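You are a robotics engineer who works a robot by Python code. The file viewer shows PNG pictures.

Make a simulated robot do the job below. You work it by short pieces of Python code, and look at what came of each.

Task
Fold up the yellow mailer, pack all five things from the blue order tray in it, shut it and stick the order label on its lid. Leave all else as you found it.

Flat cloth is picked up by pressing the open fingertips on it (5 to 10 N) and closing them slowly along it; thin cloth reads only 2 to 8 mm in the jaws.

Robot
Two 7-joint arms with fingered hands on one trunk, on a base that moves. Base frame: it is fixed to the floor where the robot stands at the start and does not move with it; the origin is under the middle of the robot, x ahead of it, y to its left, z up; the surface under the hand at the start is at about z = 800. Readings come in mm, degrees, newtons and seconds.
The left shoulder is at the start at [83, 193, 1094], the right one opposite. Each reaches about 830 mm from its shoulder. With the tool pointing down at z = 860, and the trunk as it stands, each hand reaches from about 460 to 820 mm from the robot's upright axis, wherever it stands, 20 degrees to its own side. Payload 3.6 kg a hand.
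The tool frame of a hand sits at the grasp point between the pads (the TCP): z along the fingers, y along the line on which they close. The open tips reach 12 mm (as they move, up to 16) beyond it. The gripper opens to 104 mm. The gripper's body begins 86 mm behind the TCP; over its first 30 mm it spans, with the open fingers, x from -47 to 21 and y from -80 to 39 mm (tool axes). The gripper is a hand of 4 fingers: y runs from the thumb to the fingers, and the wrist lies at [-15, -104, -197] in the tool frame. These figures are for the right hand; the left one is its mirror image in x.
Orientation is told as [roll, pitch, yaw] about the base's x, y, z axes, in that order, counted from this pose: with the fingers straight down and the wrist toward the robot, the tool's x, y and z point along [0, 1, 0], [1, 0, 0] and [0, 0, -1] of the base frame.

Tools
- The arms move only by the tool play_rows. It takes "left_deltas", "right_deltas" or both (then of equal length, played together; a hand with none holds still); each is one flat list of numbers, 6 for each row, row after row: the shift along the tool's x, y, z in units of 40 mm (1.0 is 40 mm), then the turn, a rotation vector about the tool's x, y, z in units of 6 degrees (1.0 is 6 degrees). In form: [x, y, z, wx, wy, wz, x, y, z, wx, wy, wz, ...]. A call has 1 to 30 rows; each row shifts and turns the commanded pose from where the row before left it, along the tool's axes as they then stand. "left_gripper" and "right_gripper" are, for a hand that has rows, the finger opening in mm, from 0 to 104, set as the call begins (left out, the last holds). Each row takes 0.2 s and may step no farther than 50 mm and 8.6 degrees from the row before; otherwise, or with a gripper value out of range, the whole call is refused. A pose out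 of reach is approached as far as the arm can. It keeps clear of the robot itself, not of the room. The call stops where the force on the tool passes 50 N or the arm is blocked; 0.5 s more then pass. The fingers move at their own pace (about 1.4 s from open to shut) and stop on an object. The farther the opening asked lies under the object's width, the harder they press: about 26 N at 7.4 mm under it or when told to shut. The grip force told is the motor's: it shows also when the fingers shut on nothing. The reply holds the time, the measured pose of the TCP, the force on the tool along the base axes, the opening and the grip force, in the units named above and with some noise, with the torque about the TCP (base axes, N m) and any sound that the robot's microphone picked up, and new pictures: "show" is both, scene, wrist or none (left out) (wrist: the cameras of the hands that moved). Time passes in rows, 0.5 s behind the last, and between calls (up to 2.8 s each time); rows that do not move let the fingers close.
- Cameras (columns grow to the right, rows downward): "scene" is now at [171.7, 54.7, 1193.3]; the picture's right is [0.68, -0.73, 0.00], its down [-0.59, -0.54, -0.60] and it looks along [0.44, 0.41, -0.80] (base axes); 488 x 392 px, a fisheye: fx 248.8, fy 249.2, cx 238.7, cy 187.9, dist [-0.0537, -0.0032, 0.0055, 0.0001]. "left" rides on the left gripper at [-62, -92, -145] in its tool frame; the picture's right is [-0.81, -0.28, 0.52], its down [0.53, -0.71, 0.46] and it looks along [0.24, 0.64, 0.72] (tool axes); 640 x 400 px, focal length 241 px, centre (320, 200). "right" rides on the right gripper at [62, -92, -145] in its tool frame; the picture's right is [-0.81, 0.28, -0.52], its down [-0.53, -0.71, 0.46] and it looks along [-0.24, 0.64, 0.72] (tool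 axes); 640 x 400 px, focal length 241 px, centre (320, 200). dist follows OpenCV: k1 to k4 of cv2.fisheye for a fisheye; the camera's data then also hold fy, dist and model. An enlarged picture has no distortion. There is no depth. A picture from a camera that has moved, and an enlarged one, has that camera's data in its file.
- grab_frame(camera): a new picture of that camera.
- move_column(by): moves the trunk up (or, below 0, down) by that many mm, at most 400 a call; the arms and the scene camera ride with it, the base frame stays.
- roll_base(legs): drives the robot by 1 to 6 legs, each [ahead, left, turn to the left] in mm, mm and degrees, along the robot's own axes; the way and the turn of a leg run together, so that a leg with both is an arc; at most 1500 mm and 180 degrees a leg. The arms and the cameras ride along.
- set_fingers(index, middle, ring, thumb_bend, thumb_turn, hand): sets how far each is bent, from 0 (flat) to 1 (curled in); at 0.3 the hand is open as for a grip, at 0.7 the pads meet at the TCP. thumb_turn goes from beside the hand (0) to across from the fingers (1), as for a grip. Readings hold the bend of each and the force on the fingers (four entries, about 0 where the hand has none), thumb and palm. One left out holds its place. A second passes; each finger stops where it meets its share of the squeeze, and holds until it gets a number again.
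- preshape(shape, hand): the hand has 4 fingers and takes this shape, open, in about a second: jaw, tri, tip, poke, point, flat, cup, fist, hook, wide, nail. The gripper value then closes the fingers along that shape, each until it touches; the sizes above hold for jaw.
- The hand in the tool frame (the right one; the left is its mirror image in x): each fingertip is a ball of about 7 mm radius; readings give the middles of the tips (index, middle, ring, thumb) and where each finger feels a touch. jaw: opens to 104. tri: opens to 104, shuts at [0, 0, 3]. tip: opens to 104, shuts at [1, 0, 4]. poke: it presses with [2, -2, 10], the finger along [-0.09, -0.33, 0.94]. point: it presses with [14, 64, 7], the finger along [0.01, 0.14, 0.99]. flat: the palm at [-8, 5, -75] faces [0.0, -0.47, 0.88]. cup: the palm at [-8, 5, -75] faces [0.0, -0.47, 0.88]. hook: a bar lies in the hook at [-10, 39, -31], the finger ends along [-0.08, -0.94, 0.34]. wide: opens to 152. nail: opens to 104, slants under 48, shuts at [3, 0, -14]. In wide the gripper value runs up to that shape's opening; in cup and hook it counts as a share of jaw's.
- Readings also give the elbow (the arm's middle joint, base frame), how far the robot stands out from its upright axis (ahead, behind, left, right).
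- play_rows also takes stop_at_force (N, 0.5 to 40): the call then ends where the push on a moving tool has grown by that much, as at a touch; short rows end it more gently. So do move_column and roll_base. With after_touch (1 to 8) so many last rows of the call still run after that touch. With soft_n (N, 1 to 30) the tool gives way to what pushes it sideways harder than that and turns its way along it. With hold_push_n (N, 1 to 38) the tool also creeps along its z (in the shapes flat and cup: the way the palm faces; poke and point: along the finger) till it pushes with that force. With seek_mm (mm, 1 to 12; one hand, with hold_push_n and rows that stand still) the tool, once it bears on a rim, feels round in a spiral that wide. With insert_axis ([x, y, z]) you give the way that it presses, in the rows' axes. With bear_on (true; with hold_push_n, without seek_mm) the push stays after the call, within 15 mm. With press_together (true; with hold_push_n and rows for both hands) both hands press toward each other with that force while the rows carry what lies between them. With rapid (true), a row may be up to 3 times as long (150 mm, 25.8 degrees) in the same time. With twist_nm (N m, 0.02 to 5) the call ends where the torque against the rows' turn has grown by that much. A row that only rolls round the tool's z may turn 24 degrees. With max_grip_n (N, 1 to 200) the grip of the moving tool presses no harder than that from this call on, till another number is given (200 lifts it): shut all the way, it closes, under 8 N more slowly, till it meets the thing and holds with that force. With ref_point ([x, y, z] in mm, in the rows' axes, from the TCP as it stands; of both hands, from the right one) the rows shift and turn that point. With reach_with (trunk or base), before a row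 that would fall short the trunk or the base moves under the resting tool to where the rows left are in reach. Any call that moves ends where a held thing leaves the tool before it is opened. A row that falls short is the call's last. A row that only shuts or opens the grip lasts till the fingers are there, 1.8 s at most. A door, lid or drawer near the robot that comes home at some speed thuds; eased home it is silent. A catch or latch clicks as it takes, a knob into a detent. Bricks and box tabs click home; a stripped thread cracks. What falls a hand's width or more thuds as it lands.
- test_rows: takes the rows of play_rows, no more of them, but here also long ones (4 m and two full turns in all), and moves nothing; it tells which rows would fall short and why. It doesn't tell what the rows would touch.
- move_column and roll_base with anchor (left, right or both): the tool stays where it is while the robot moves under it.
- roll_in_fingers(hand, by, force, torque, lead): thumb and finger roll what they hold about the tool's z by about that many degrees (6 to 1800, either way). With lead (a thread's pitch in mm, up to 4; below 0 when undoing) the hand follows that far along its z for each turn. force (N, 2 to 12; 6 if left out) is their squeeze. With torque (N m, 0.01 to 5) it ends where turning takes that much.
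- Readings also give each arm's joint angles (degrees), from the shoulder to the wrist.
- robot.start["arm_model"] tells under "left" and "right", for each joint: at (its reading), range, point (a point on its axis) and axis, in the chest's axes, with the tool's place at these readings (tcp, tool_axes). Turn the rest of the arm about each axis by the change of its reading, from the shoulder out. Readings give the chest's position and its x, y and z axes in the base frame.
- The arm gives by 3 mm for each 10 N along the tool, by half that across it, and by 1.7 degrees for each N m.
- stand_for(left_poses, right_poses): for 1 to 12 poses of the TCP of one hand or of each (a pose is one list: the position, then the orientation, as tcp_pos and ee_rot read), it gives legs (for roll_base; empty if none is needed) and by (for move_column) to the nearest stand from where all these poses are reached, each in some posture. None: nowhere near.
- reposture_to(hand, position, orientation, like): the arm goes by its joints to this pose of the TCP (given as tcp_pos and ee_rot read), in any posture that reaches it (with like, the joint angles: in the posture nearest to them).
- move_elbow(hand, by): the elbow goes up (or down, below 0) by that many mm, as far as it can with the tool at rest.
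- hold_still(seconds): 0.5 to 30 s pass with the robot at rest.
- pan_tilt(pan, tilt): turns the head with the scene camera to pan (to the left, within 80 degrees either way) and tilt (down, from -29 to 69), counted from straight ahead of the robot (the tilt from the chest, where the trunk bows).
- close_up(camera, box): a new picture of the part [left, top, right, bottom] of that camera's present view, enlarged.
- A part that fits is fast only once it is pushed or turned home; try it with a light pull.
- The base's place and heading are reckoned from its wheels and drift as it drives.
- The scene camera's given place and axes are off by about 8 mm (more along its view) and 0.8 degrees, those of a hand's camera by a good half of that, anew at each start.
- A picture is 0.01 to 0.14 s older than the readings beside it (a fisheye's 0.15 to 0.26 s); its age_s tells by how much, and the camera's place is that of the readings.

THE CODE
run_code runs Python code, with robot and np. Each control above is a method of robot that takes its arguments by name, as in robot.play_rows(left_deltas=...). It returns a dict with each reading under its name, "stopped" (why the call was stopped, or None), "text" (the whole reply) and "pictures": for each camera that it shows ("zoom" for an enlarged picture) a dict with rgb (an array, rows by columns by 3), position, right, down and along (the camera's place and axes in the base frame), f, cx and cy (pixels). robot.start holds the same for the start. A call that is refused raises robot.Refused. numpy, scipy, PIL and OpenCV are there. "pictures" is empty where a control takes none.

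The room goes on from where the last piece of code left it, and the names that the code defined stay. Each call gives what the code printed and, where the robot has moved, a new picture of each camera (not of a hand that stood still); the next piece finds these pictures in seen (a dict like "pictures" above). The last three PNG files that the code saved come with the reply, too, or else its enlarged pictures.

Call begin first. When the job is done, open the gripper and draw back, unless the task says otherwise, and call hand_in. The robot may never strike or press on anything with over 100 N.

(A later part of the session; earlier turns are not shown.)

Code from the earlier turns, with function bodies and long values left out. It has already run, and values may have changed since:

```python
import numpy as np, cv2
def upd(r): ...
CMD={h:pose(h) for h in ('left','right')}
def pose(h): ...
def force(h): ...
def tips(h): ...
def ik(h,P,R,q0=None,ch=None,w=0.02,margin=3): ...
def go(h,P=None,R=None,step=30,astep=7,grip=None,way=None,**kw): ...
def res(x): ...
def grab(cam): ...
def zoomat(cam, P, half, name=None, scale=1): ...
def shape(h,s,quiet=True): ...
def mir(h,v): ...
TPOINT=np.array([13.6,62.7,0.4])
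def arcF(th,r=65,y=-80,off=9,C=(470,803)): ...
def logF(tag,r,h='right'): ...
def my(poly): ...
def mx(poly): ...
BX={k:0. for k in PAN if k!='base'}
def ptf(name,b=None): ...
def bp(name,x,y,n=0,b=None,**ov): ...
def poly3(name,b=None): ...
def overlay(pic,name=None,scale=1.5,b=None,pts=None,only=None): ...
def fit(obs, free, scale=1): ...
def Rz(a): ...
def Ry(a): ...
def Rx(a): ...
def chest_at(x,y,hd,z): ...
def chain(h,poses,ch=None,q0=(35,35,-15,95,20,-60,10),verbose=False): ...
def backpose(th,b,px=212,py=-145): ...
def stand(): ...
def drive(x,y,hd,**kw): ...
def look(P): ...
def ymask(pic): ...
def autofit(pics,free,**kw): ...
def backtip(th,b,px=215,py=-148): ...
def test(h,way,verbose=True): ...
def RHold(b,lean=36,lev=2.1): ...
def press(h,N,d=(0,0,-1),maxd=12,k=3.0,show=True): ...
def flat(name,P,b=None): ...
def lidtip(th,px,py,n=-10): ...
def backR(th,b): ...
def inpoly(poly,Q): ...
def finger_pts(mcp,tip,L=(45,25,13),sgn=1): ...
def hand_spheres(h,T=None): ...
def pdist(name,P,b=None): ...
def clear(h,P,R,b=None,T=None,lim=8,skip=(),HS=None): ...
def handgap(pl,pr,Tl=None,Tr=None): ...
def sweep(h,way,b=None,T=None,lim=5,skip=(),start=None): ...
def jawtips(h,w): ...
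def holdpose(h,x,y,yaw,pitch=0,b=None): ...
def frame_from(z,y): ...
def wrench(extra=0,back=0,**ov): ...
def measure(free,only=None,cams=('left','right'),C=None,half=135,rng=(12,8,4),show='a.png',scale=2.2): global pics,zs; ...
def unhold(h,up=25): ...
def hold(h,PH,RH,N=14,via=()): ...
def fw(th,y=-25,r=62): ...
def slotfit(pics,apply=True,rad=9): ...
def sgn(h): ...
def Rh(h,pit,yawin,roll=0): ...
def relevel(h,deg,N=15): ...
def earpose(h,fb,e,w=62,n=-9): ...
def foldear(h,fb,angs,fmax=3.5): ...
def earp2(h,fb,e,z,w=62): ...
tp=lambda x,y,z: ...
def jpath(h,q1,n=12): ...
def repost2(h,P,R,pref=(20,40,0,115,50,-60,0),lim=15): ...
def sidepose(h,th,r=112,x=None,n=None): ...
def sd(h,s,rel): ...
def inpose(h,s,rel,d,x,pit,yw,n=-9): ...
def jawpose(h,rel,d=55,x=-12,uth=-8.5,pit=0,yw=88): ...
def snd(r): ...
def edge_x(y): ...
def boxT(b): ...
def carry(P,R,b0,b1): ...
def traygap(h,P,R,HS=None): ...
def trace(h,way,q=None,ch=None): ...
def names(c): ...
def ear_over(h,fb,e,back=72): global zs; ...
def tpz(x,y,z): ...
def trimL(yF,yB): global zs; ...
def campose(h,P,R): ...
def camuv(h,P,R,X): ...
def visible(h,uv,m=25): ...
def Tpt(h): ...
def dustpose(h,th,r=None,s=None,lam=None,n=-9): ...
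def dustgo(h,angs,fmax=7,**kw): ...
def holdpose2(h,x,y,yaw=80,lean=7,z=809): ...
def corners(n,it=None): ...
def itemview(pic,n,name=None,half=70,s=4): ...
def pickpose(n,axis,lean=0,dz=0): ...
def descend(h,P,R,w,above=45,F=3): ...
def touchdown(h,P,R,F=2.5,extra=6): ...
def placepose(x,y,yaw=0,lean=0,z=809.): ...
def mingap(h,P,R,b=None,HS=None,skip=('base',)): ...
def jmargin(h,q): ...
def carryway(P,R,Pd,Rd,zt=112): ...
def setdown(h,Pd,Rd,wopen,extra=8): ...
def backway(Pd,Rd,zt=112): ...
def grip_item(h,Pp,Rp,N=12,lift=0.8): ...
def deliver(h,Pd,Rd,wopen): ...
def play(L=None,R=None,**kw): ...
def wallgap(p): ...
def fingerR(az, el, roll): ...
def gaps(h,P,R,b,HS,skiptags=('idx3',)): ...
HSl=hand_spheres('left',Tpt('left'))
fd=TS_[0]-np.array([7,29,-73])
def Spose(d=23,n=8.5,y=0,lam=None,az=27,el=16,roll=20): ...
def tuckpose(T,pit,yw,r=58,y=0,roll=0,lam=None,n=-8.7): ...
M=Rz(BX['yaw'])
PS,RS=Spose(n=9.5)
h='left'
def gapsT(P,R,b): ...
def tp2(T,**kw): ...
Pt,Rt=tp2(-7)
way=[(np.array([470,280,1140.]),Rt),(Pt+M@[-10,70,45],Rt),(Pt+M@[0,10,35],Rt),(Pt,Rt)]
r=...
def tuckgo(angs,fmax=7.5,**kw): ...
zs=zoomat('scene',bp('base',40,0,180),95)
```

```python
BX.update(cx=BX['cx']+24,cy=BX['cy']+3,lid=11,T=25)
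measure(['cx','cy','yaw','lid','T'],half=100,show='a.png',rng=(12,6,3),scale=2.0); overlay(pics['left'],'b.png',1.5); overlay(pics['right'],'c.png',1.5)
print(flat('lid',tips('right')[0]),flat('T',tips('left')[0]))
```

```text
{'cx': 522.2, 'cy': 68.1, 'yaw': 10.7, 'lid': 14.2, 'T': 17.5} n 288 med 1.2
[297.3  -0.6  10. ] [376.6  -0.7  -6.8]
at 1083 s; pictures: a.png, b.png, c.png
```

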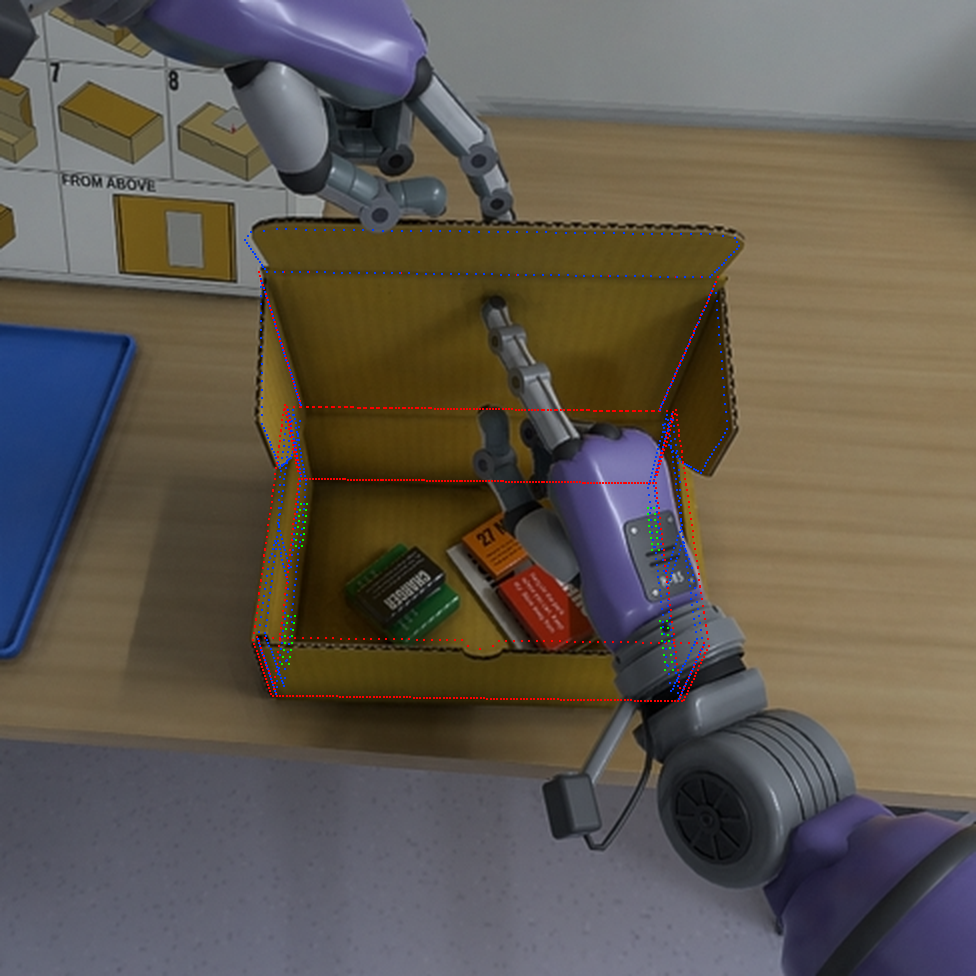

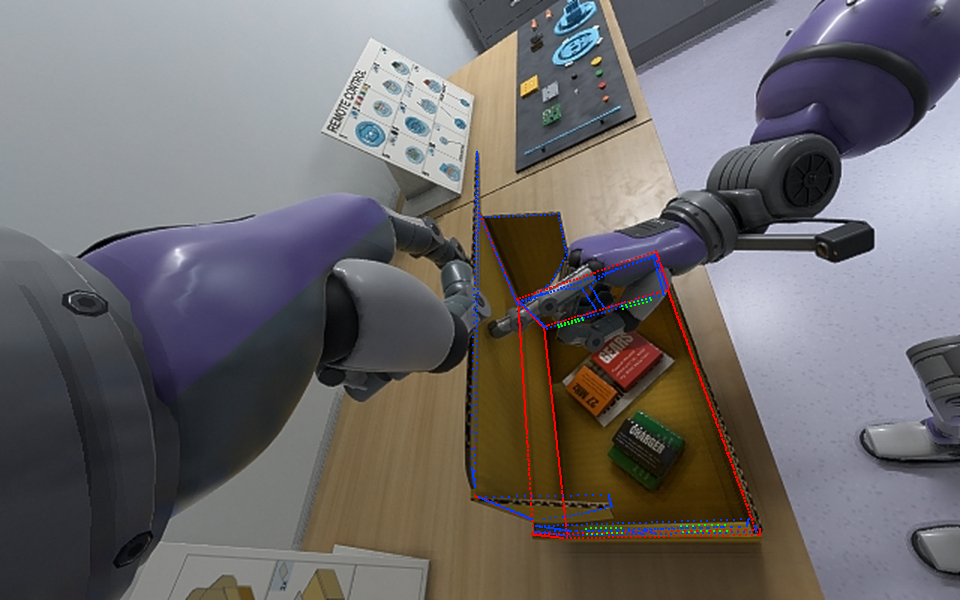

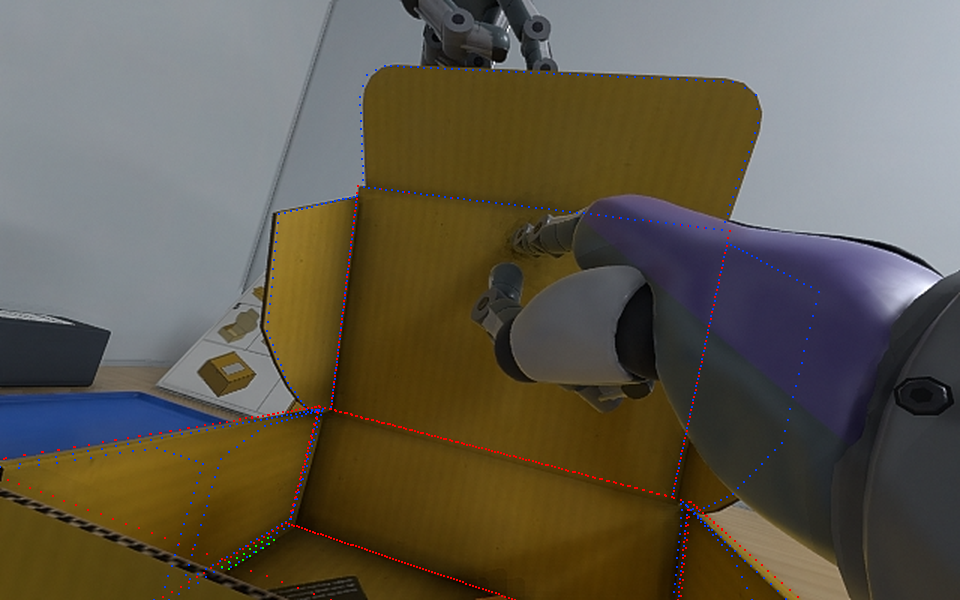

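```python
ok=tuckgo([30,40,50],r=57)
BX['T']=45
measure(['cx','cy','yaw','lid','T'],half=100,show='a.png',rng=(14,6,3),scale=2.0); overlay(pics['left'],'b.png',1.5)
print(flat('lid',tips('right')[0]),flat('T',tips('left')[0]))
```

```text
30 [ 12.  -1. 280.] 4.8 [4.5 1.7 2.4] | S 5.7 [-5.7 -1.7  0. ] [ 39.  -2. 209.]
40 [  4.   1. 274.] 4.9 [4.1 0.6 1.2] | S 6.3 [-6.4 -1.8 -0.5] [ 39.  -1. 207.]
50 [ -4.   0. 266.] 5.1 [2.7 1.5 3.2] | S 5.4 [-5.2 -1.1  0.9] [ 39.  -1. 205.]
{'cx': 534.7, 'cy': 70.4, 'yaw': 11.1, 'lid': 19.1, 'T': 36.8} n 279 med 0.98
[297.8  -1.1  11.4] [378.7   0.5  -5.1]
at 1087 s; pictures: scene, left, a.png, b.png
```

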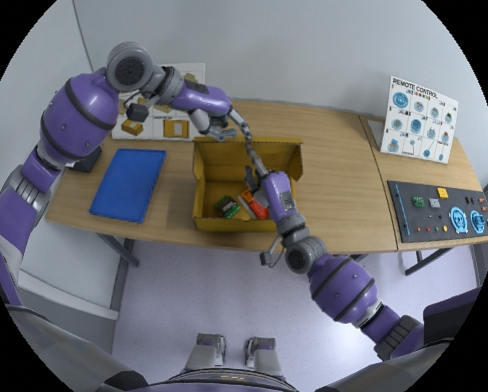

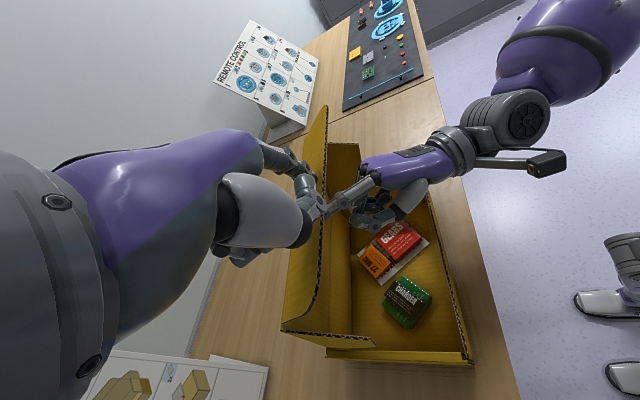

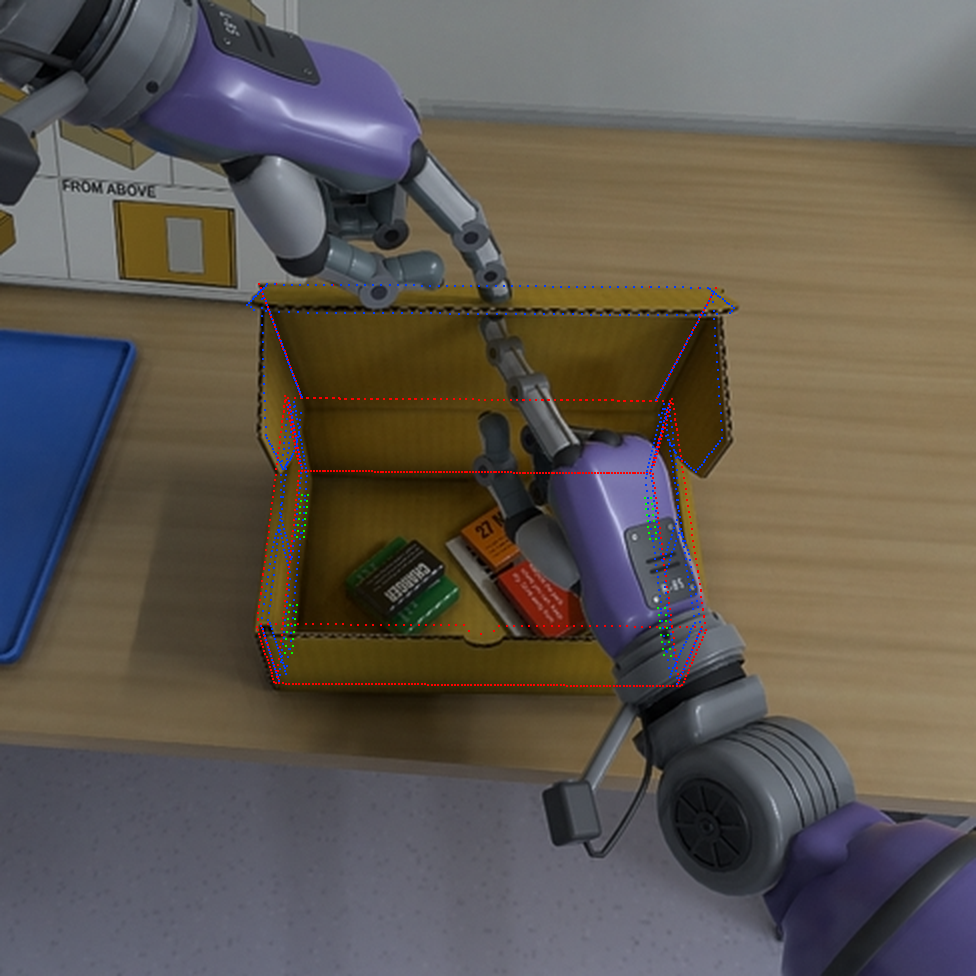

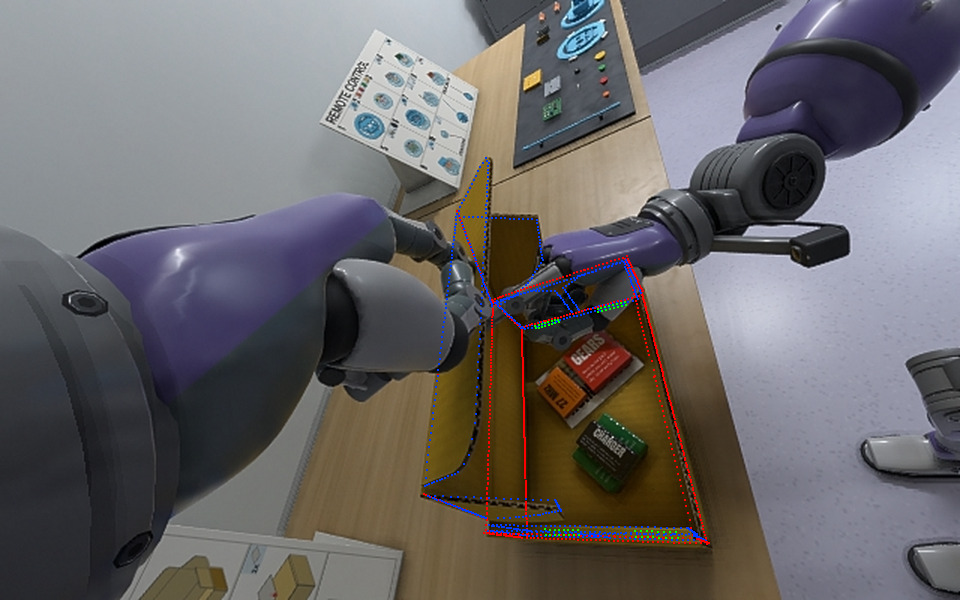

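```python
for T in (60,80,90,100,108):
    b=dict(BX); b['T']=T; b['lid']=20; print(T,gaps('right',*pose('right'),b,hand_spheres('right')),gapsT(*tp2(T),b))
ok=tuckgo([50,62,74,84],r=57)
BX['T']=76
measure(['cx','cy','yaw','lid','T'],half=100,show='a.png',rng=(14,6,3),scale=2.0); overlay(pics['left'],'b.png',1.5)
print(flat('lid',tips('right')[0]),flat('T',tips('left')[0]))
```

```text
60 (10, 'lid/idx2') (24, 'T/th2')
80 (8, 'T/idx1') (28, 'T/th2')
90 (1, 'T/idx1') (22, 'T/ring1')
100 (-9, 'T/idx1') (16, 'T/ring1')
108 (-9, 'T/idx2') (11, 'T/ring1')
50 [-21.   1. 260.] 4.9 [1.9 1.7 3.7] | S 4.8 [-4.9 -1.  -0.3] [ 26.  -1. 205.]
62 [-23.   1. 247.] 4.6 [1.7 1.2 4.3] | S 4.1 [-4.8 -0.8  1.4] [ 27.  -2. 205.]
74 [-29.   0. 237.] 4.2 [2.  0.1 4.1] | S 4.2 [-4.  -0.8 -1.1] [ 26.  -2. 206.]
84 [-27.   0. 226.] 4.2 [0.6 0.3 3.9] | S 3.2 [-4.5 -0.2  0.4] [ 26.  -1. 204.]
{'cx': 531.5, 'cy': 70.8, 'yaw': 11.3, 'lid': 18.1, 'T': 83.8} n 274 med 0.89
[295.1  -1.9  11. ] [374.2  -0.5  -8.4]
at 1091 s; pictures: scene, left, a.png, b.png
```

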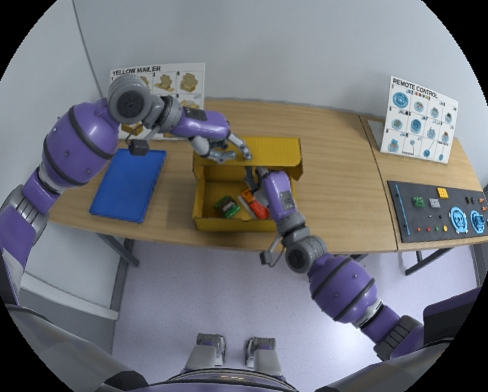

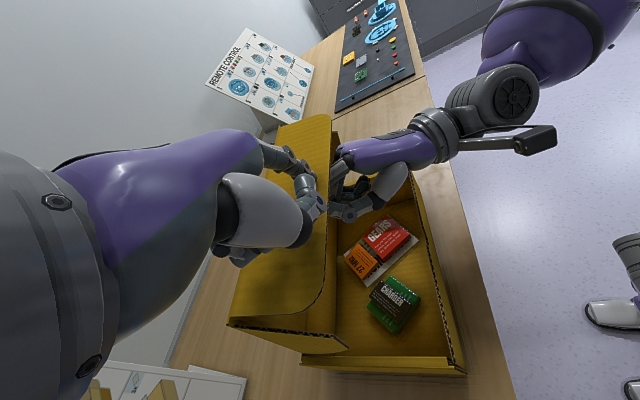

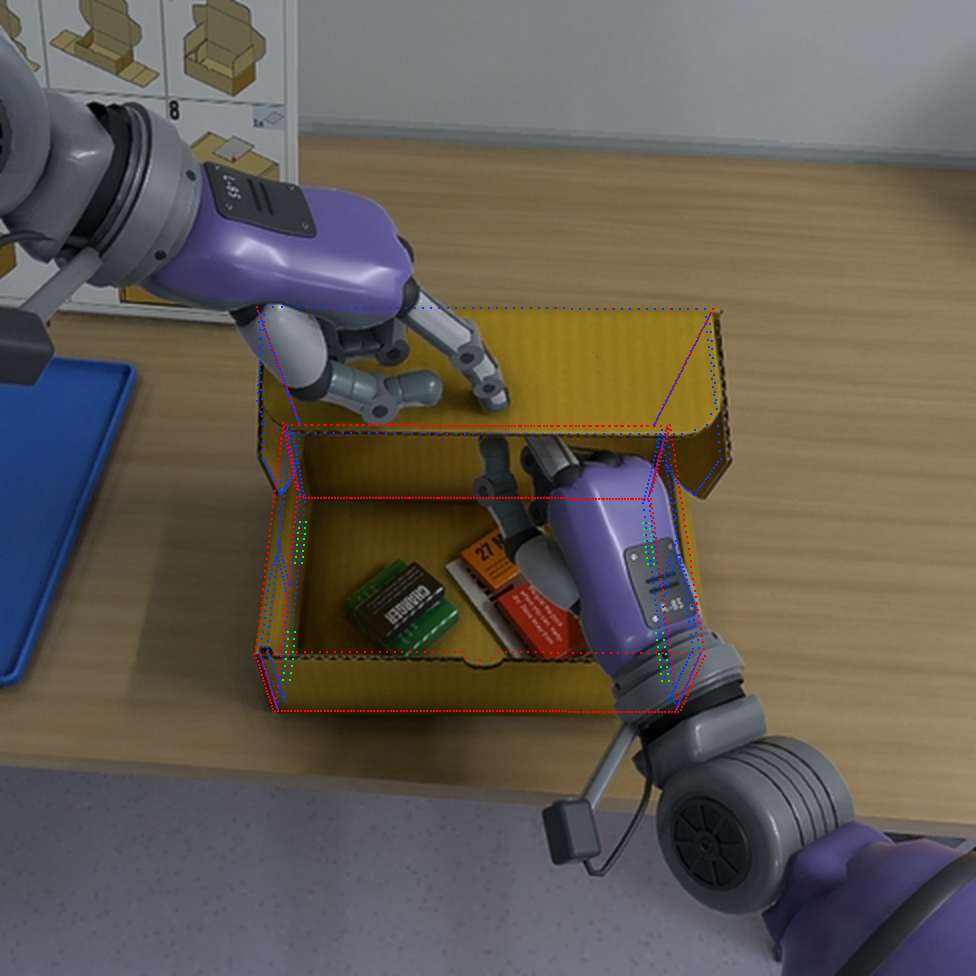

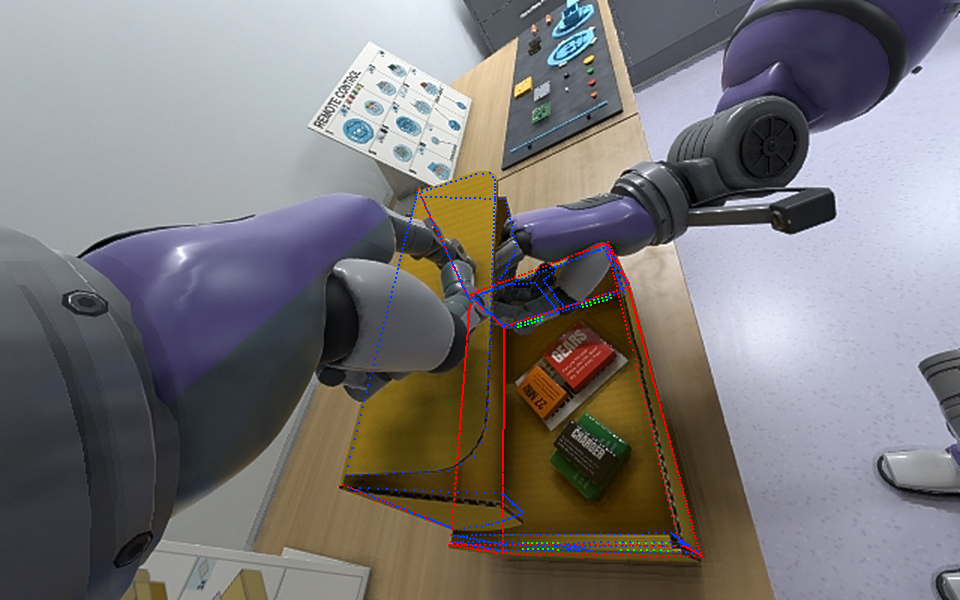

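```python
h='right'; P,R=CMD[h]; ax=R@(fd/np.linalg.norm(fd))
r=go(h,P-ax*8+[0,0,-3],R,step=2,quiet=True); print(force('left'),r['left_finger forces'][0],force('right'))
r=go(h,P-ax*50+[0,0,-12],R,step=8,quiet=True); print(force('left'),r['left_finger forces'][0],force('right'))
measure(['cx','cy','yaw','lid','T'],half=100,show='a.png',rng=(14,6,3),scale=2.0); overlay(pics['left'],'b.png',1.5)
print(flat('T',tips('left')[0]))
```

```text
[-1.4 -0.3  3.3] 3.3 [-0.3  0.1  0.4]
[0.2 0.8 3.5] 3.1 [-0.6 -0.8  0.3]
{'cx': 531.5, 'cy': 70.5, 'yaw': 11.1, 'lid': 18.4, 'T': 84.9} n 306 med 1.01
[374.8  -0.   -8.1]
at 1094 s; pictures: scene, right, a.png, b.png
```

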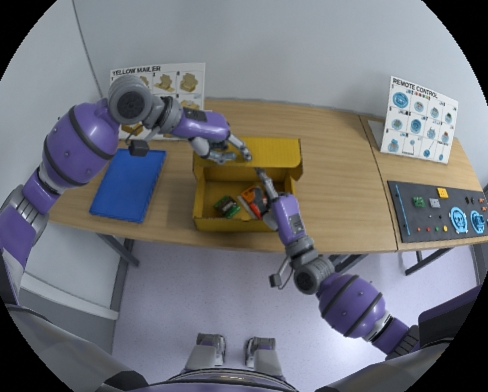

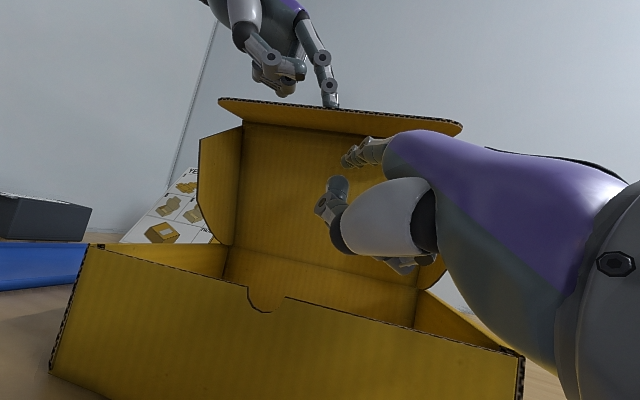

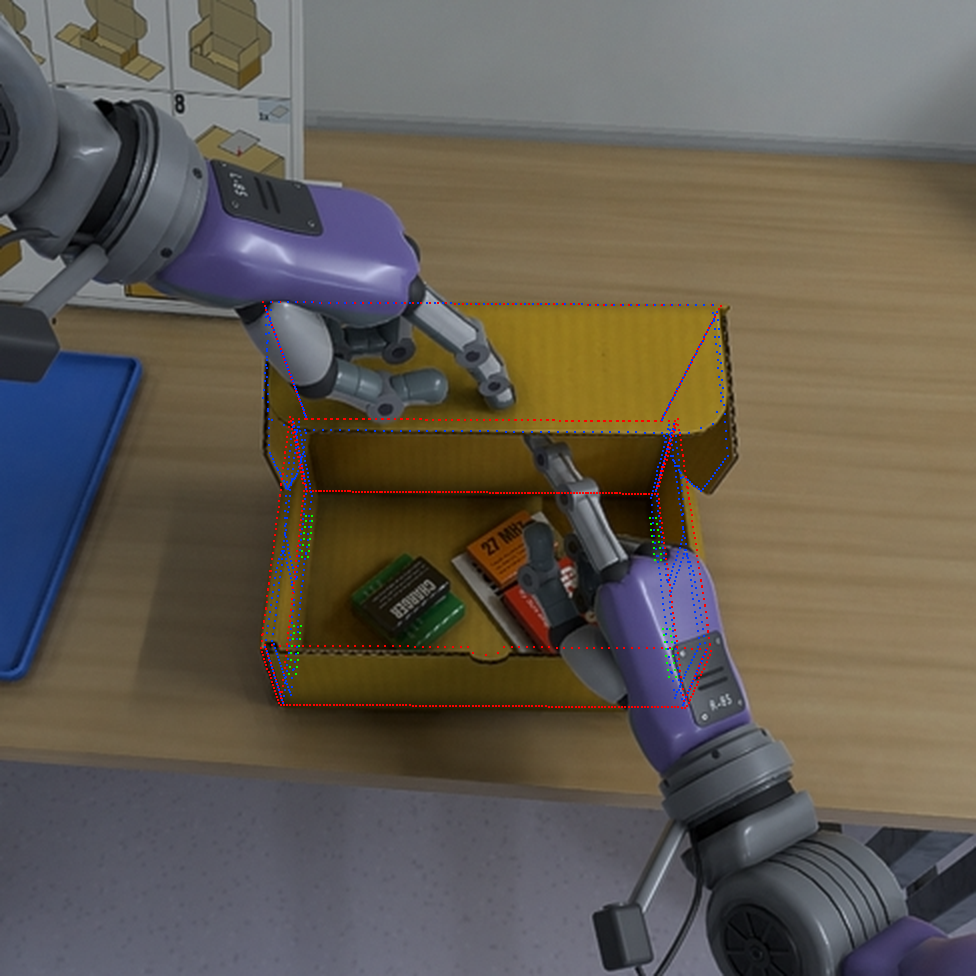

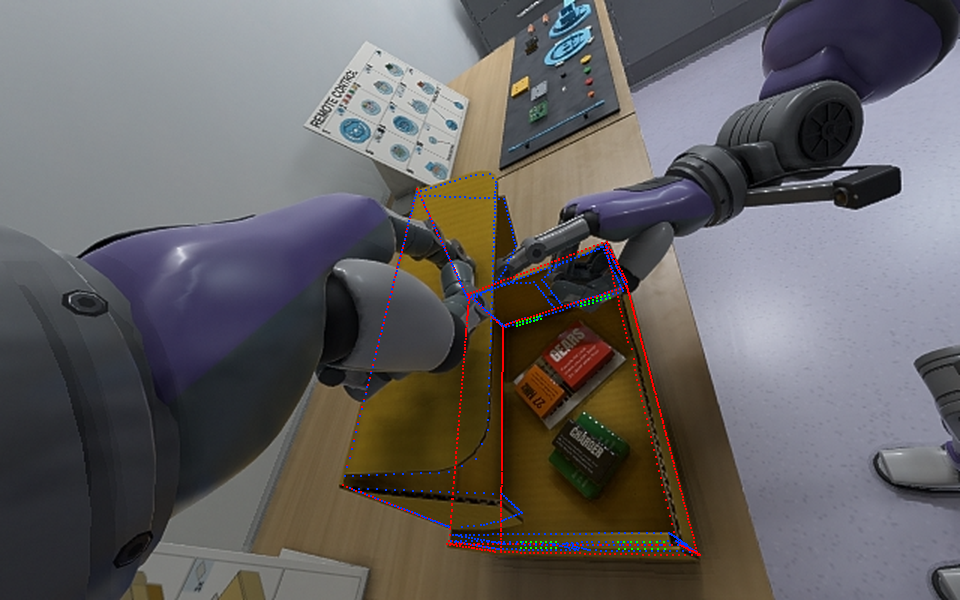

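```python
P,R=CMD['right']; r=go('right',P-ax*55+[0,0,0],R,step=15,quiet=True)
for T,lam in ((91,16),(98,13),(105,10),(111,8)):
    if not tuckgo([T],r=56.5,lam=lam,n=-7): break
BX.update(T=111,lid=8)
measure(['cx','cy','yaw','lid','T'],half=100,show='a.png',rng=(14,6,3),scale=2.0); overlay(pics['left'],'b.png',1.5)
print(flat('T',tips('left')[0]))
```

```text
91 [-19.  -0. 222.] 3.3 [-1.3 -0.4  3.3] | S 0.0 [-0.1  0.4  0.1] [-59. -49. 173.]
98 [-10.  -2. 220.] 3.2 [-2.1 -0.2  3.3] | S 0.1 [0.2 0.  0.3] [-59. -48. 173.]
105 [ -4.  -1. 219.] 3.0 [-0.6 -0.9  2.1] | S 0.0 [0.5 0.8 0.7] [-59. -49. 173.]
111 [  5.   1. 217.] 3.8 [-1.7 -0.3  3. ] | S 0.0 [0.2 0.2 0.2] [-59. -49. 173.]
{'cx': 534.4, 'cy': 71.4, 'yaw': 11.1, 'lid': 10.7, 'T': 105.7} n 313 med 1.2
[371.3   0.5  -6.3]
at 1100 s; pictures: scene, right, left, a.png, b.png
```

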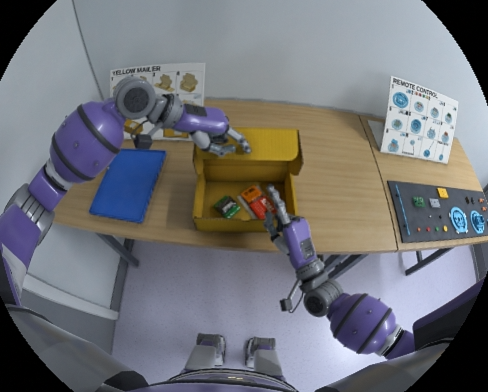

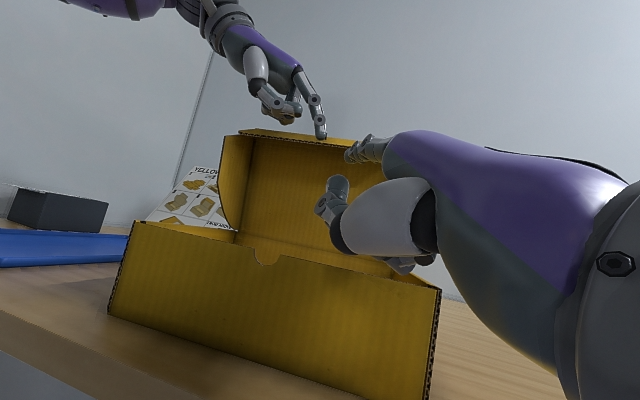

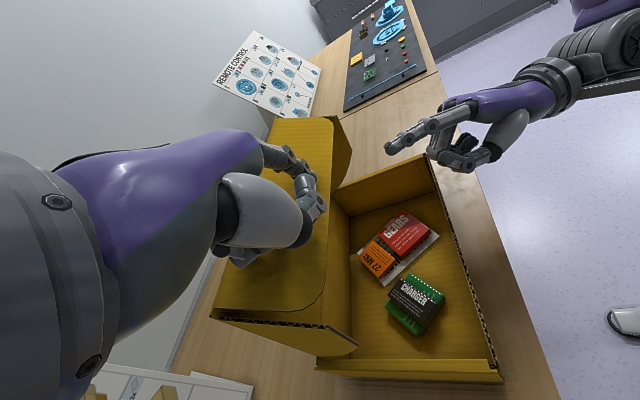

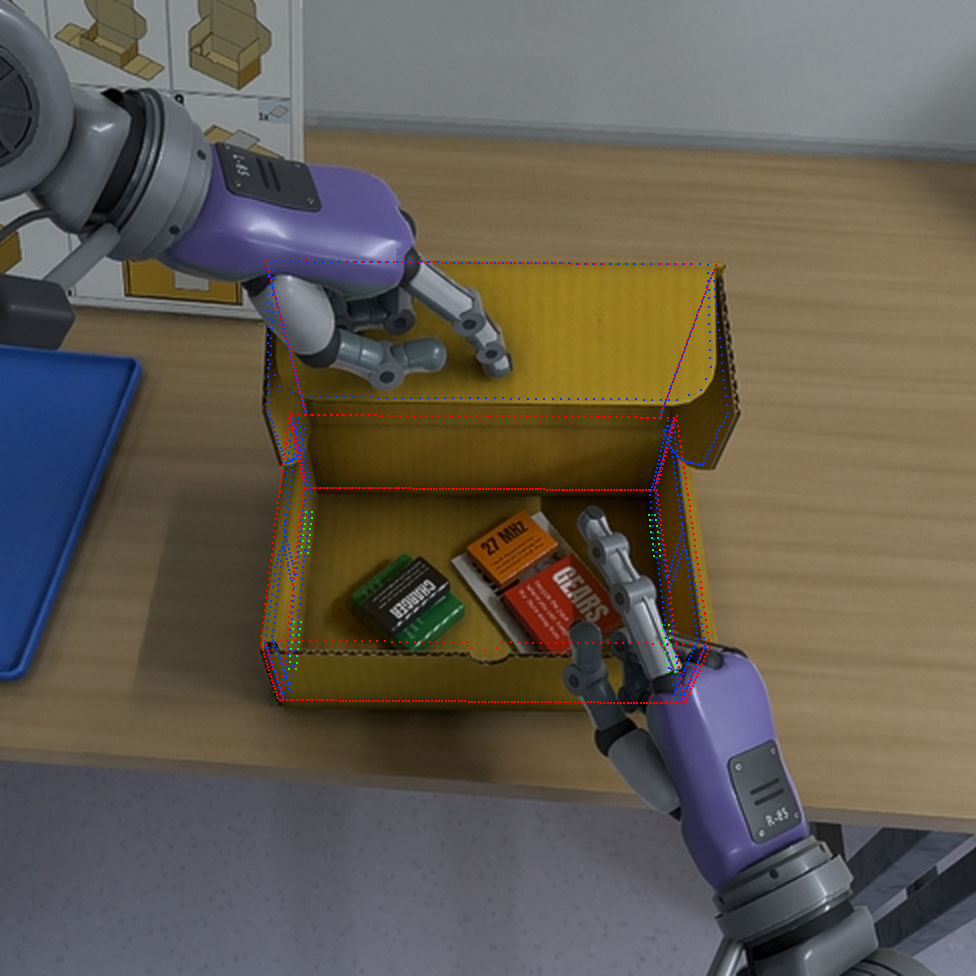

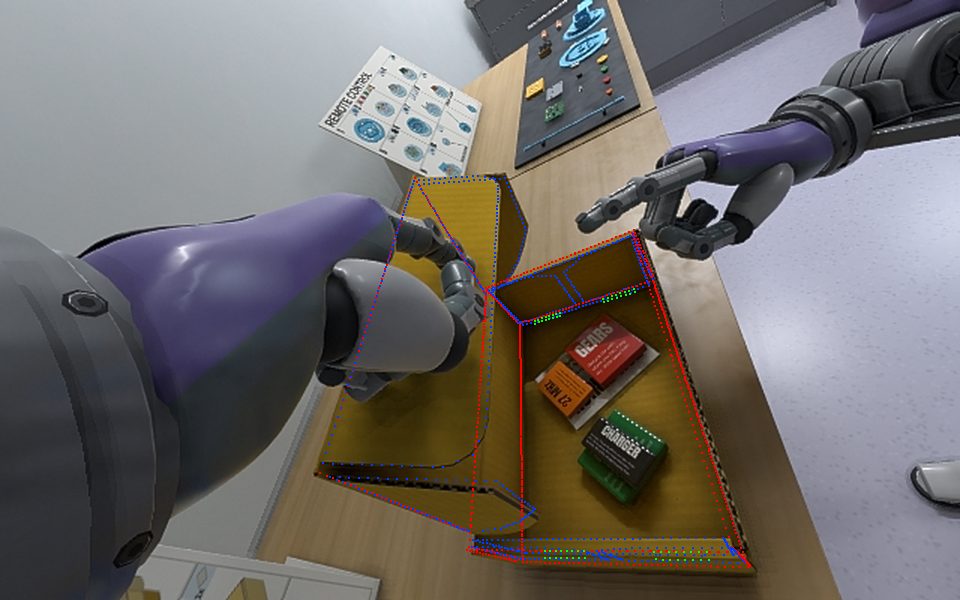

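```python
BX['cx']-=2; BX['lid']=10
for T,lam in ((113,9),(120,8)):
    b=dict(BX); b.update(T=T,lid=lam); print(gapsT(*tp2(T,r=54,lam=lam,n=-6),b))
    if not tuckgo([T],r=54,lam=lam,n=-6): break
BX.update(T=117,lid=8)
measure(['cx','cy','yaw','lid','T'],half=100,show='b.png',rng=(14,6,3),scale=1.6); print(flat('T',tips('left')[0]))
go('left',way=[tp2(T,r=55,lam=7) for T in (108,95,80,60)],step=6,quiet=True)
P,R=CMD['left']; go('left',P+M@[0,30,25],R,step=15,quiet=True)
BX.update(T=80,lid=5)
measure(['cx','cy','yaw','lid','T'],half=100,show='a.png',rng=(16,8,4),scale=2.0); overlay(pics['right'],'c.png',1.5)
```

```text
(11, 'T/ring1')
113 [  5.  -2. 213.] 4.0 [-1.7 -1.4  3.7] | S 0.0 [-0.4  0.3  0.4] [-60. -49. 173.]
(8, 'T/ring1')
120 [ 10.   1. 210.] 4.1 [-2.1 -1.6  3.5] | S 0.1 [-0.2 -0.6 -0.3] [-60. -49. 173.]
{'cx': 533.4, 'cy': 70.5, 'yaw': 11.2, 'lid': 9.0, 'T': 120.0} n 336 med 1.06
[370.9   1.9 -10.2]
{'cx': 531.2, 'cy': 70.0, 'yaw': 11.1, 'lid': 6.2, 'T': 84.8} n 393 med 0.72
at 1105 s; pictures: scene, left, b.png, a.png, c.png
```

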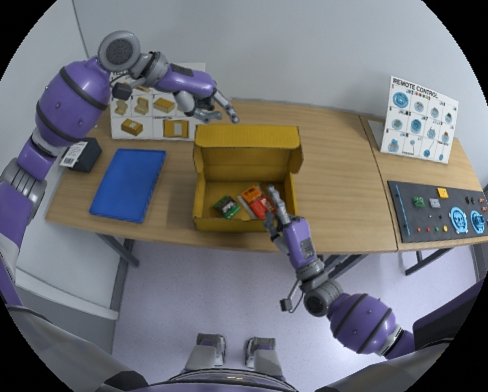

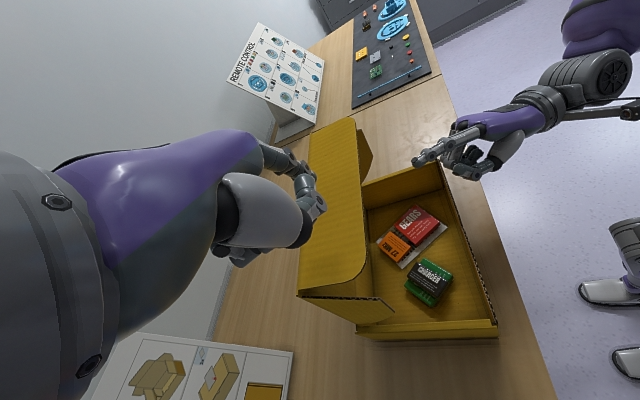

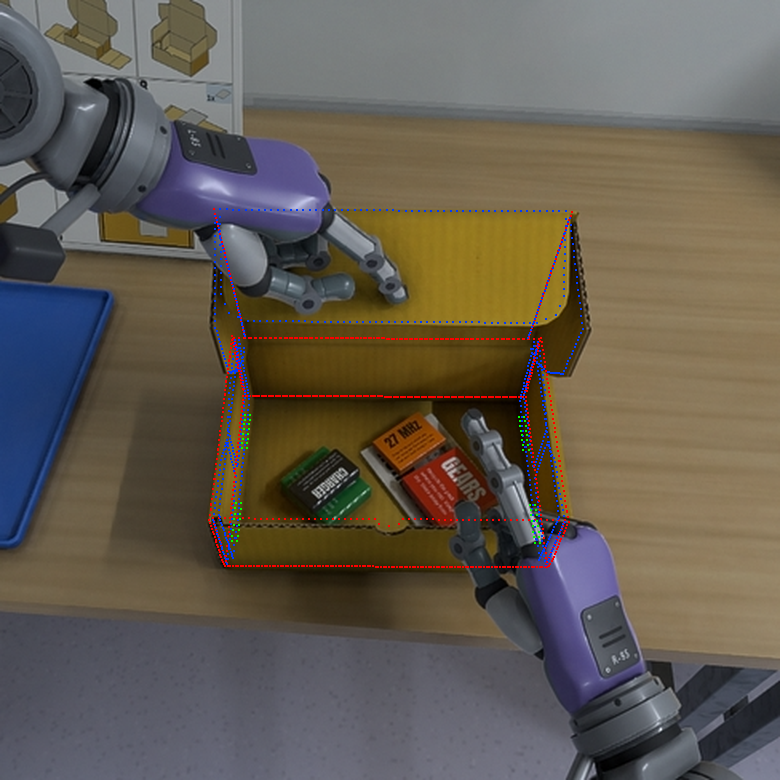

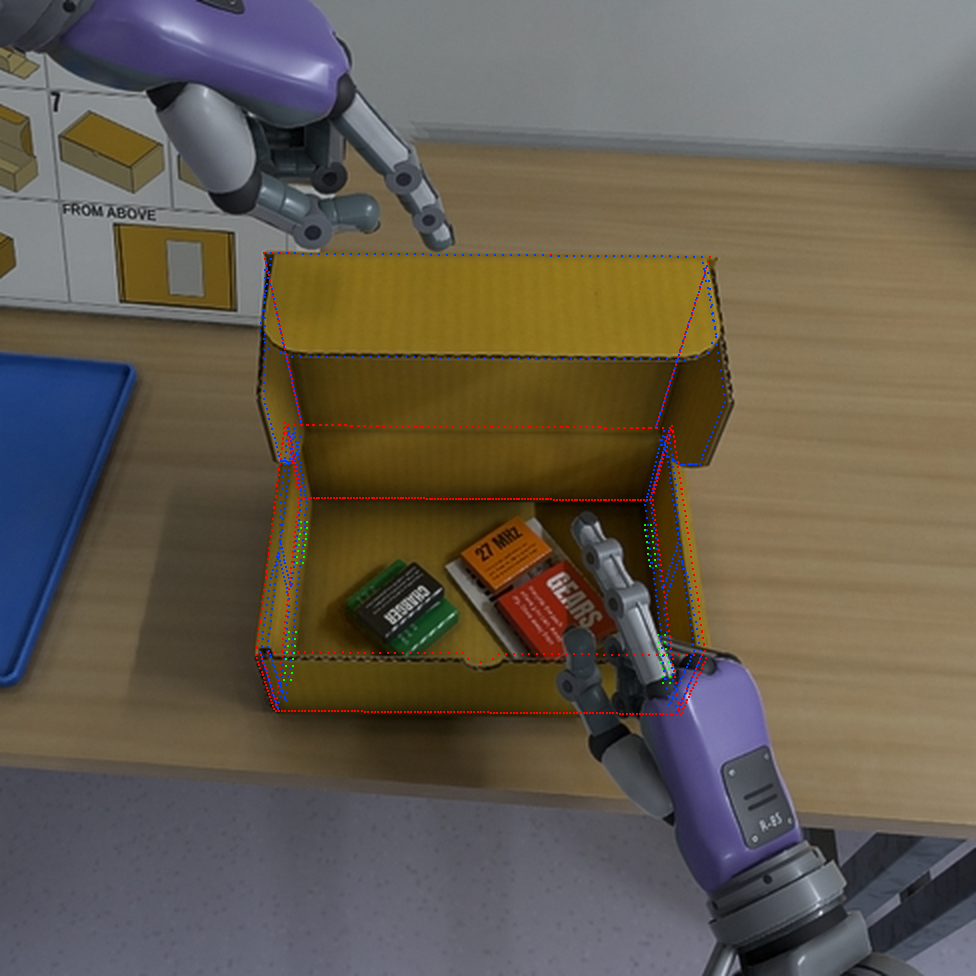

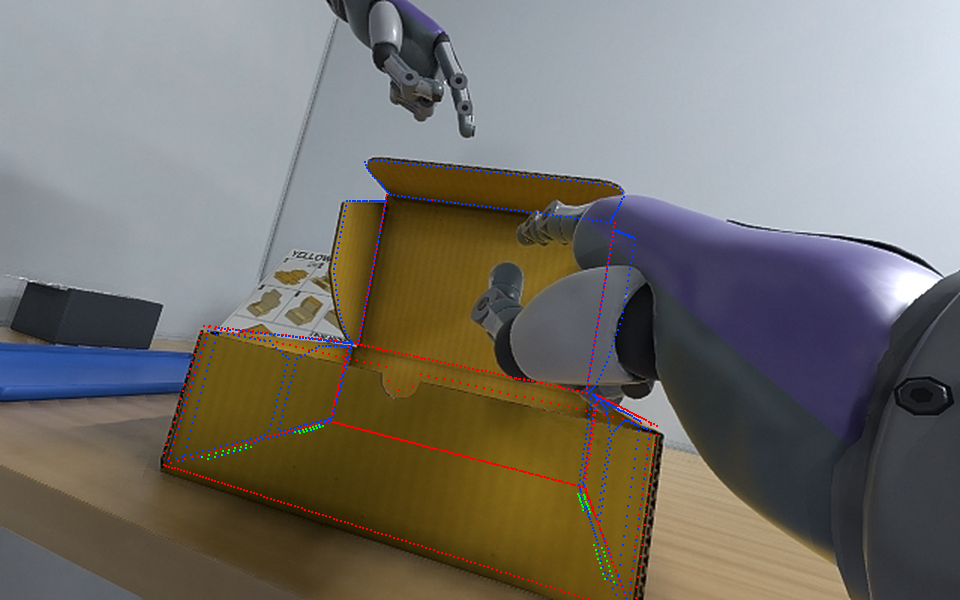

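```python
M=Rz(BX['yaw'])
def Apose(lam,s,pit,yw,y=0,n=-8.7,roll=0):
    R=Rh('left',pit,yw,roll); return bp('lid',161+s,y,n,lid=lam)-R@mir('left',TPOINT),R
def Bpose(tip,pit=-30,yw=50):
    R=Rh('right',pit,yw); return np.array(tip)-R@TPOINT,R
HSr=hand_spheres('right',Tpt('right'))
for lam,s in ((6,142),(25,140),(45,125),(62,80),(75,80),(90,90)):
    b=dict(BX); b['lid']=lam; out=[]
    for pit in (5,-5,-15,-30):
        for yw in (55,70,85,100):
            P,R=Apose(lam,s,pit,yw); g=gapsT(P,R,b); q,e,er=ik('left',P,R,q0=np.array([70,35,-35,90,80,-80,-30.]))
            if e<1 and g[0]>2: out.append((jmargin('left',q),pit,yw,g,int(q[3])))
    print(lam,s,sorted(out,key=lambda a:-a[0])[:6])
for nm,tip,b in (('wall',bp('base',-90.5,0,52),dict(BX,lid=55)),('tuck0',bp('T',318.5+55,0,-8.7,lid=64,T=84),dict(BX,lid=64,T=84)),('tuck1',bp('T',318.5+55,0,-8.7,lid=68,T=106),dict(BX,lid=68,T=106))):
    out=[]
    for pit in (-15,-30,-45):
        for yw in (35,50,65,80):
            P,R=Bpose(tip,pit,yw); g=gaps('right',P,R,b,HSr,skiptags=('idx3',)); q,e,er=ik('right',P,R,q0=np.array([20,40,-10,115,80,-60,-30.]))
            if e<1 and g[0]>1: out.append((jmargin('right',q),pit,yw,g))
    print(nm,np.round(flat('base',tip)),sorted(out,key=lambda a:-a[0])[:6])
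```

```text
6 142 [(33, 5, 55, (8, 'T/th3'), 96), (33, 5, 70, (8, 'T/th3'), 86), (30, 5, 85, (8, 'T/th3'), 73), (26, -5, 100, (7, 'T/th2'), 53), (26, -15, 100, (5, 'lid/th2'), 47), (24, 5, 100, (12, 'lid/th3'), 56)]
25 140 [(43, -5, 70, (4, 'T/th3'), 101), (37, -5, 85, (3, 'T/th2'), 87), (34, 5, 70, (10, 'T/th3'), 98), (32, 5, 55, (11, 'lid/th3'), 107), (32, -5, 55, (6, 'T/th3'), 112), (31, 5, 85, (12, 'lid/th2'), 87)]
45 125 [(42, -5, 85, (9, 'lid/th2'), 94), (37, 5, 70, (8, 'T/th2'), 104), (35, 5, 85, (15, 'T/th2'), 94), (33, -15, 100, (12, 'lid/th2'), 74), (32, -5, 100, (19, 'lid/th2'), 79), (31, 5, 55, (6, 'T/th3'), 113)]
62 80 [(48, -15, 85, (7, 'lid/th2'), 80), (46, -5, 70, (10, 'lid/th2'), 97), (45, -5, 85, (16, 'lid/th2'), 84), (43, 5, 70, (18, 'lid/th2'), 96), (39, 5, 85, (24, 'lid/th2'), 85), (38, 5, 55, (13, 'lid/th2'), 105)]
75 80 [(50, -15, 85, (11, 'lid/th2'), 81), (48, -15, 70, (7, 'lid/th2'), 95), (47, -5, 85, (20, 'lid/th2'), 84), (46, -5, 70, (16, 'lid/th3'), 97), (44, 5, 70, (25, 'lid/th2'), 97), (41, 5, 85, (28, 'lid/th3'), 86)]
90 90 [(52, -15, 85, (14, 'lid/th2'), 81), (50, -5, 85, (23, 'lid/th2'), 86), (48, -15, 70, (14, 'lid/th2'), 96), (45, 5, 70, (31, 'lid/th3'), 98), (45, -5, 70, (23, 'lid/th2'), 98), (44, 5, 85, (31, 'lid/th3'), 88)]
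wall [-91.   0.  52.] [(48, -45, 35, (7, 'F/idx2')), (40, -30, 50, (2, 'T/palm')), (33, -30, 35, (5, 'F/idx2')), (29, -45, 50, (5, 'F/idx2')), (24, -15, 35, (2, 'F/idx2'))]
tuck0 [-97.   0. 107.] [(35, -45, 50, (2, 'T/ring1')), (34, -45, 35, (11, 'T/idx2')), (29, -15, 65, (3, 'T/ring1')), (28, -30, 50, (9, 'T/idx2')), (21, -30, 35, (10, 'T/idx2')), (20, -15, 50, (8, 'T/idx2'))]
tuck1 [-79.   0.  85.] [(41, -45, 35, (8, 'T/idx2')), (35, -30, 50, (4, 'T/idx2')), (28, -30, 35, (6, 'T/idx2')), (26, -15, 50, (2, 'T/idx2')), (19, -15, 35, (3, 'T/idx2'))]
at 1105 s; pictures: none, as the robot has not moved
```

```python
h='right'; P,R=CMD[h]; w=[(P+M@[-10,-110,10],R)]
if sweep(h,w,lim=10) and test(h,w): r=go(h,way=w,step=20,quiet=True)
shape(h,'point'); r=upd(robot.hold_still(seconds=1.5)); print(r['right_fingertips'])
Pb,Rb=Bpose(bp('base',-140,-90,110),-42,38)
ok=repost2(h,Pb,Rb,pref=(10,40,-5,110,80,-50,-50),lim=15)
for lam in (60,62,64,66,68,70,72):
    print(lam,[np.round(flat('base',bp('T',389,0,-1.5,lid=lam,T=T))[[0,2]]).tolist() for T in (84,100,106)])
if ok:
    way=[Bpose(bp('base',-110,-5,60),-42,38),Bpose(bp('base',-93,0,52),-42,38)]
    if sweep(h,way,lim=1) and test(h,way):
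        r=go(h,way=way[:1],step=18,quiet=True); r=go(h,way=way[1:],step=5,quiet=True); logF('B',r,h); print(r['right_joint angles'])
```

```text
every row is in reach
  (resync right by 2.8 mm 0.2 deg)
[[13.7, 63.1, 0.4], [-9.6, -6.7, -56.5], [-25.5, -9.7, -62.6], [17.8, 30.8, -27.4]]
target q [-23.   11.4   9.9 113.  100.  -45.3 -93.9] 0.0
  ! [ 482.7 -100.8  840.8] pR/idx3 8, sR/idx3 8, eFR/idx3 11, sR/th3 13, iR/idx3 13, sR/th2 14, pR/th3 14
  ! [474.7 -98.7 831.8] sR/idx3 1, eFR/idx3 3, pR/idx3 4, sR/idx2 5, pR/idx2 5, iR/idx3 7, eFR/idx2 7
  ! [463.6 -95.6 827. ] sR/idx3 -8, eFR/idx3 -6, sR/idx2 -4, eFR/idx2 -2, iR/idx3 -2, pR/idx2 -1, pR/idx3 -0
  ! [450.5 -92.2 826.9] eFR/idx2 -8, iR/idx3 -8, sR/idx2 -8, pR/idx2 -8, eFR/idx3 -7, iR/idx2 -7, sR/idx3 -5
  ! [436.2 -89.2 831.5] F/idx3 -7, F/idx2 -4, iR/idx2 1, iR/idx3 1, pR/idx2 2, pR/idx3 2, sR/idx2 3
  ! [421.3 -87.3 840.7] F/idx3 9, F/idx2 15
path box [ 390.6 -101.6  826.9] [486.5 -87.3 901. ]
NOT MOVED
60 [[-98.0, 102.0], [-80.0, 93.0], [-73.0, 90.0]]
62 [[-98.0, 96.0], [-81.0, 87.0], [-74.0, 85.0]]
64 [[-99.0, 90.0], [-81.0, 81.0], [-74.0, 79.0]]
66 [[-99.0, 83.0], [-81.0, 76.0], [-74.0, 74.0]]
68 [[-99.0, 77.0], [-81.0, 70.0], [-73.0, 69.0]]
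70 [[-99.0, 71.0], [-80.0, 64.0], [-73.0, 63.0]]
72 [[-98.0, 64.0], [-80.0, 59.0], [-72.0, 58.0]]
at 1109 s; pictures: scene, right
```

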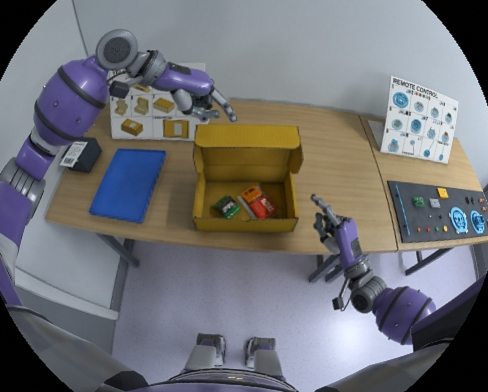

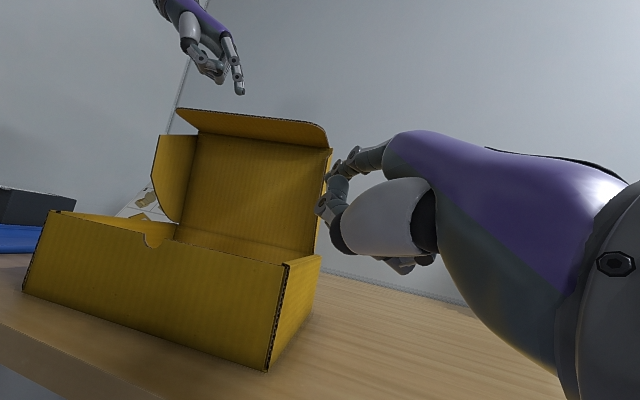

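```python
P,R=CMD[h]; w=[(P+M@[10,-80,90],R)]
if test(h,w): r=go(h,way=w,step=25,quiet=True)
Pb,Rb=Bpose(bp('base',-100,-220,190),-42,38)
ok=repost2(h,Pb,Rb,pref=(10,40,-5,110,80,-50,-50),lim=15)
if ok:
    way=[Bpose(bp('base',-125,-80,120),-42,38),Bpose(bp('base',-110,-5,60),-42,38),Bpose(bp('base',-93,0,52),-42,38)]
    if sweep(h,way,lim=1) and test(h,way):
        r=go(h,way=way[:2],step=20,quiet=True); r=go(h,way=way[2:],step=5,quiet=True); logF('B',r,h); print(r['right_joint angles'])
        zs=zoomat('scene',bp('base',0,0,100),95); overlay(zs,'a.png',2.0,pts=[tips('left')[0],tips('right')[0]])
```

```text
every row is in reach
  (resync right by 2.6 mm 0.2 deg)
target q [-14.3  22.9  27.6 111.1 105.2 -58.4 -77.6] 0.0
path box [ 454.9 -209.4  925.8] [ 545.3 -177.1  992.2]
R p=[ 455.4 -209.6  949.9] rpy=[ -0.1 -42.   49. ] F=[0.3 0.3 0.8] T=[0.0, -0.02, -0.02] w=0.1 gf=0.0 ff=[0.1, 0.0, 0.1, 0.1, 0.0, 0.1] q=[-14  23  28 111 105 -58 -77]
  >> stops so far: 1
every row is in reach
B [439.8  52.6 854.1] [0.0, 0.0, 0.1, 0.0, 0.0, 0.0] None [-0.8 -0.3  0.1] [0.1, 0.1, 0.0, 0.0, 0.1, 0.0] 
[-10.9, 13.0, -12.1, 98.1, 106.2, -27.3, -105.7]
at 1117 s; pictures: scene, right, a.png
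```

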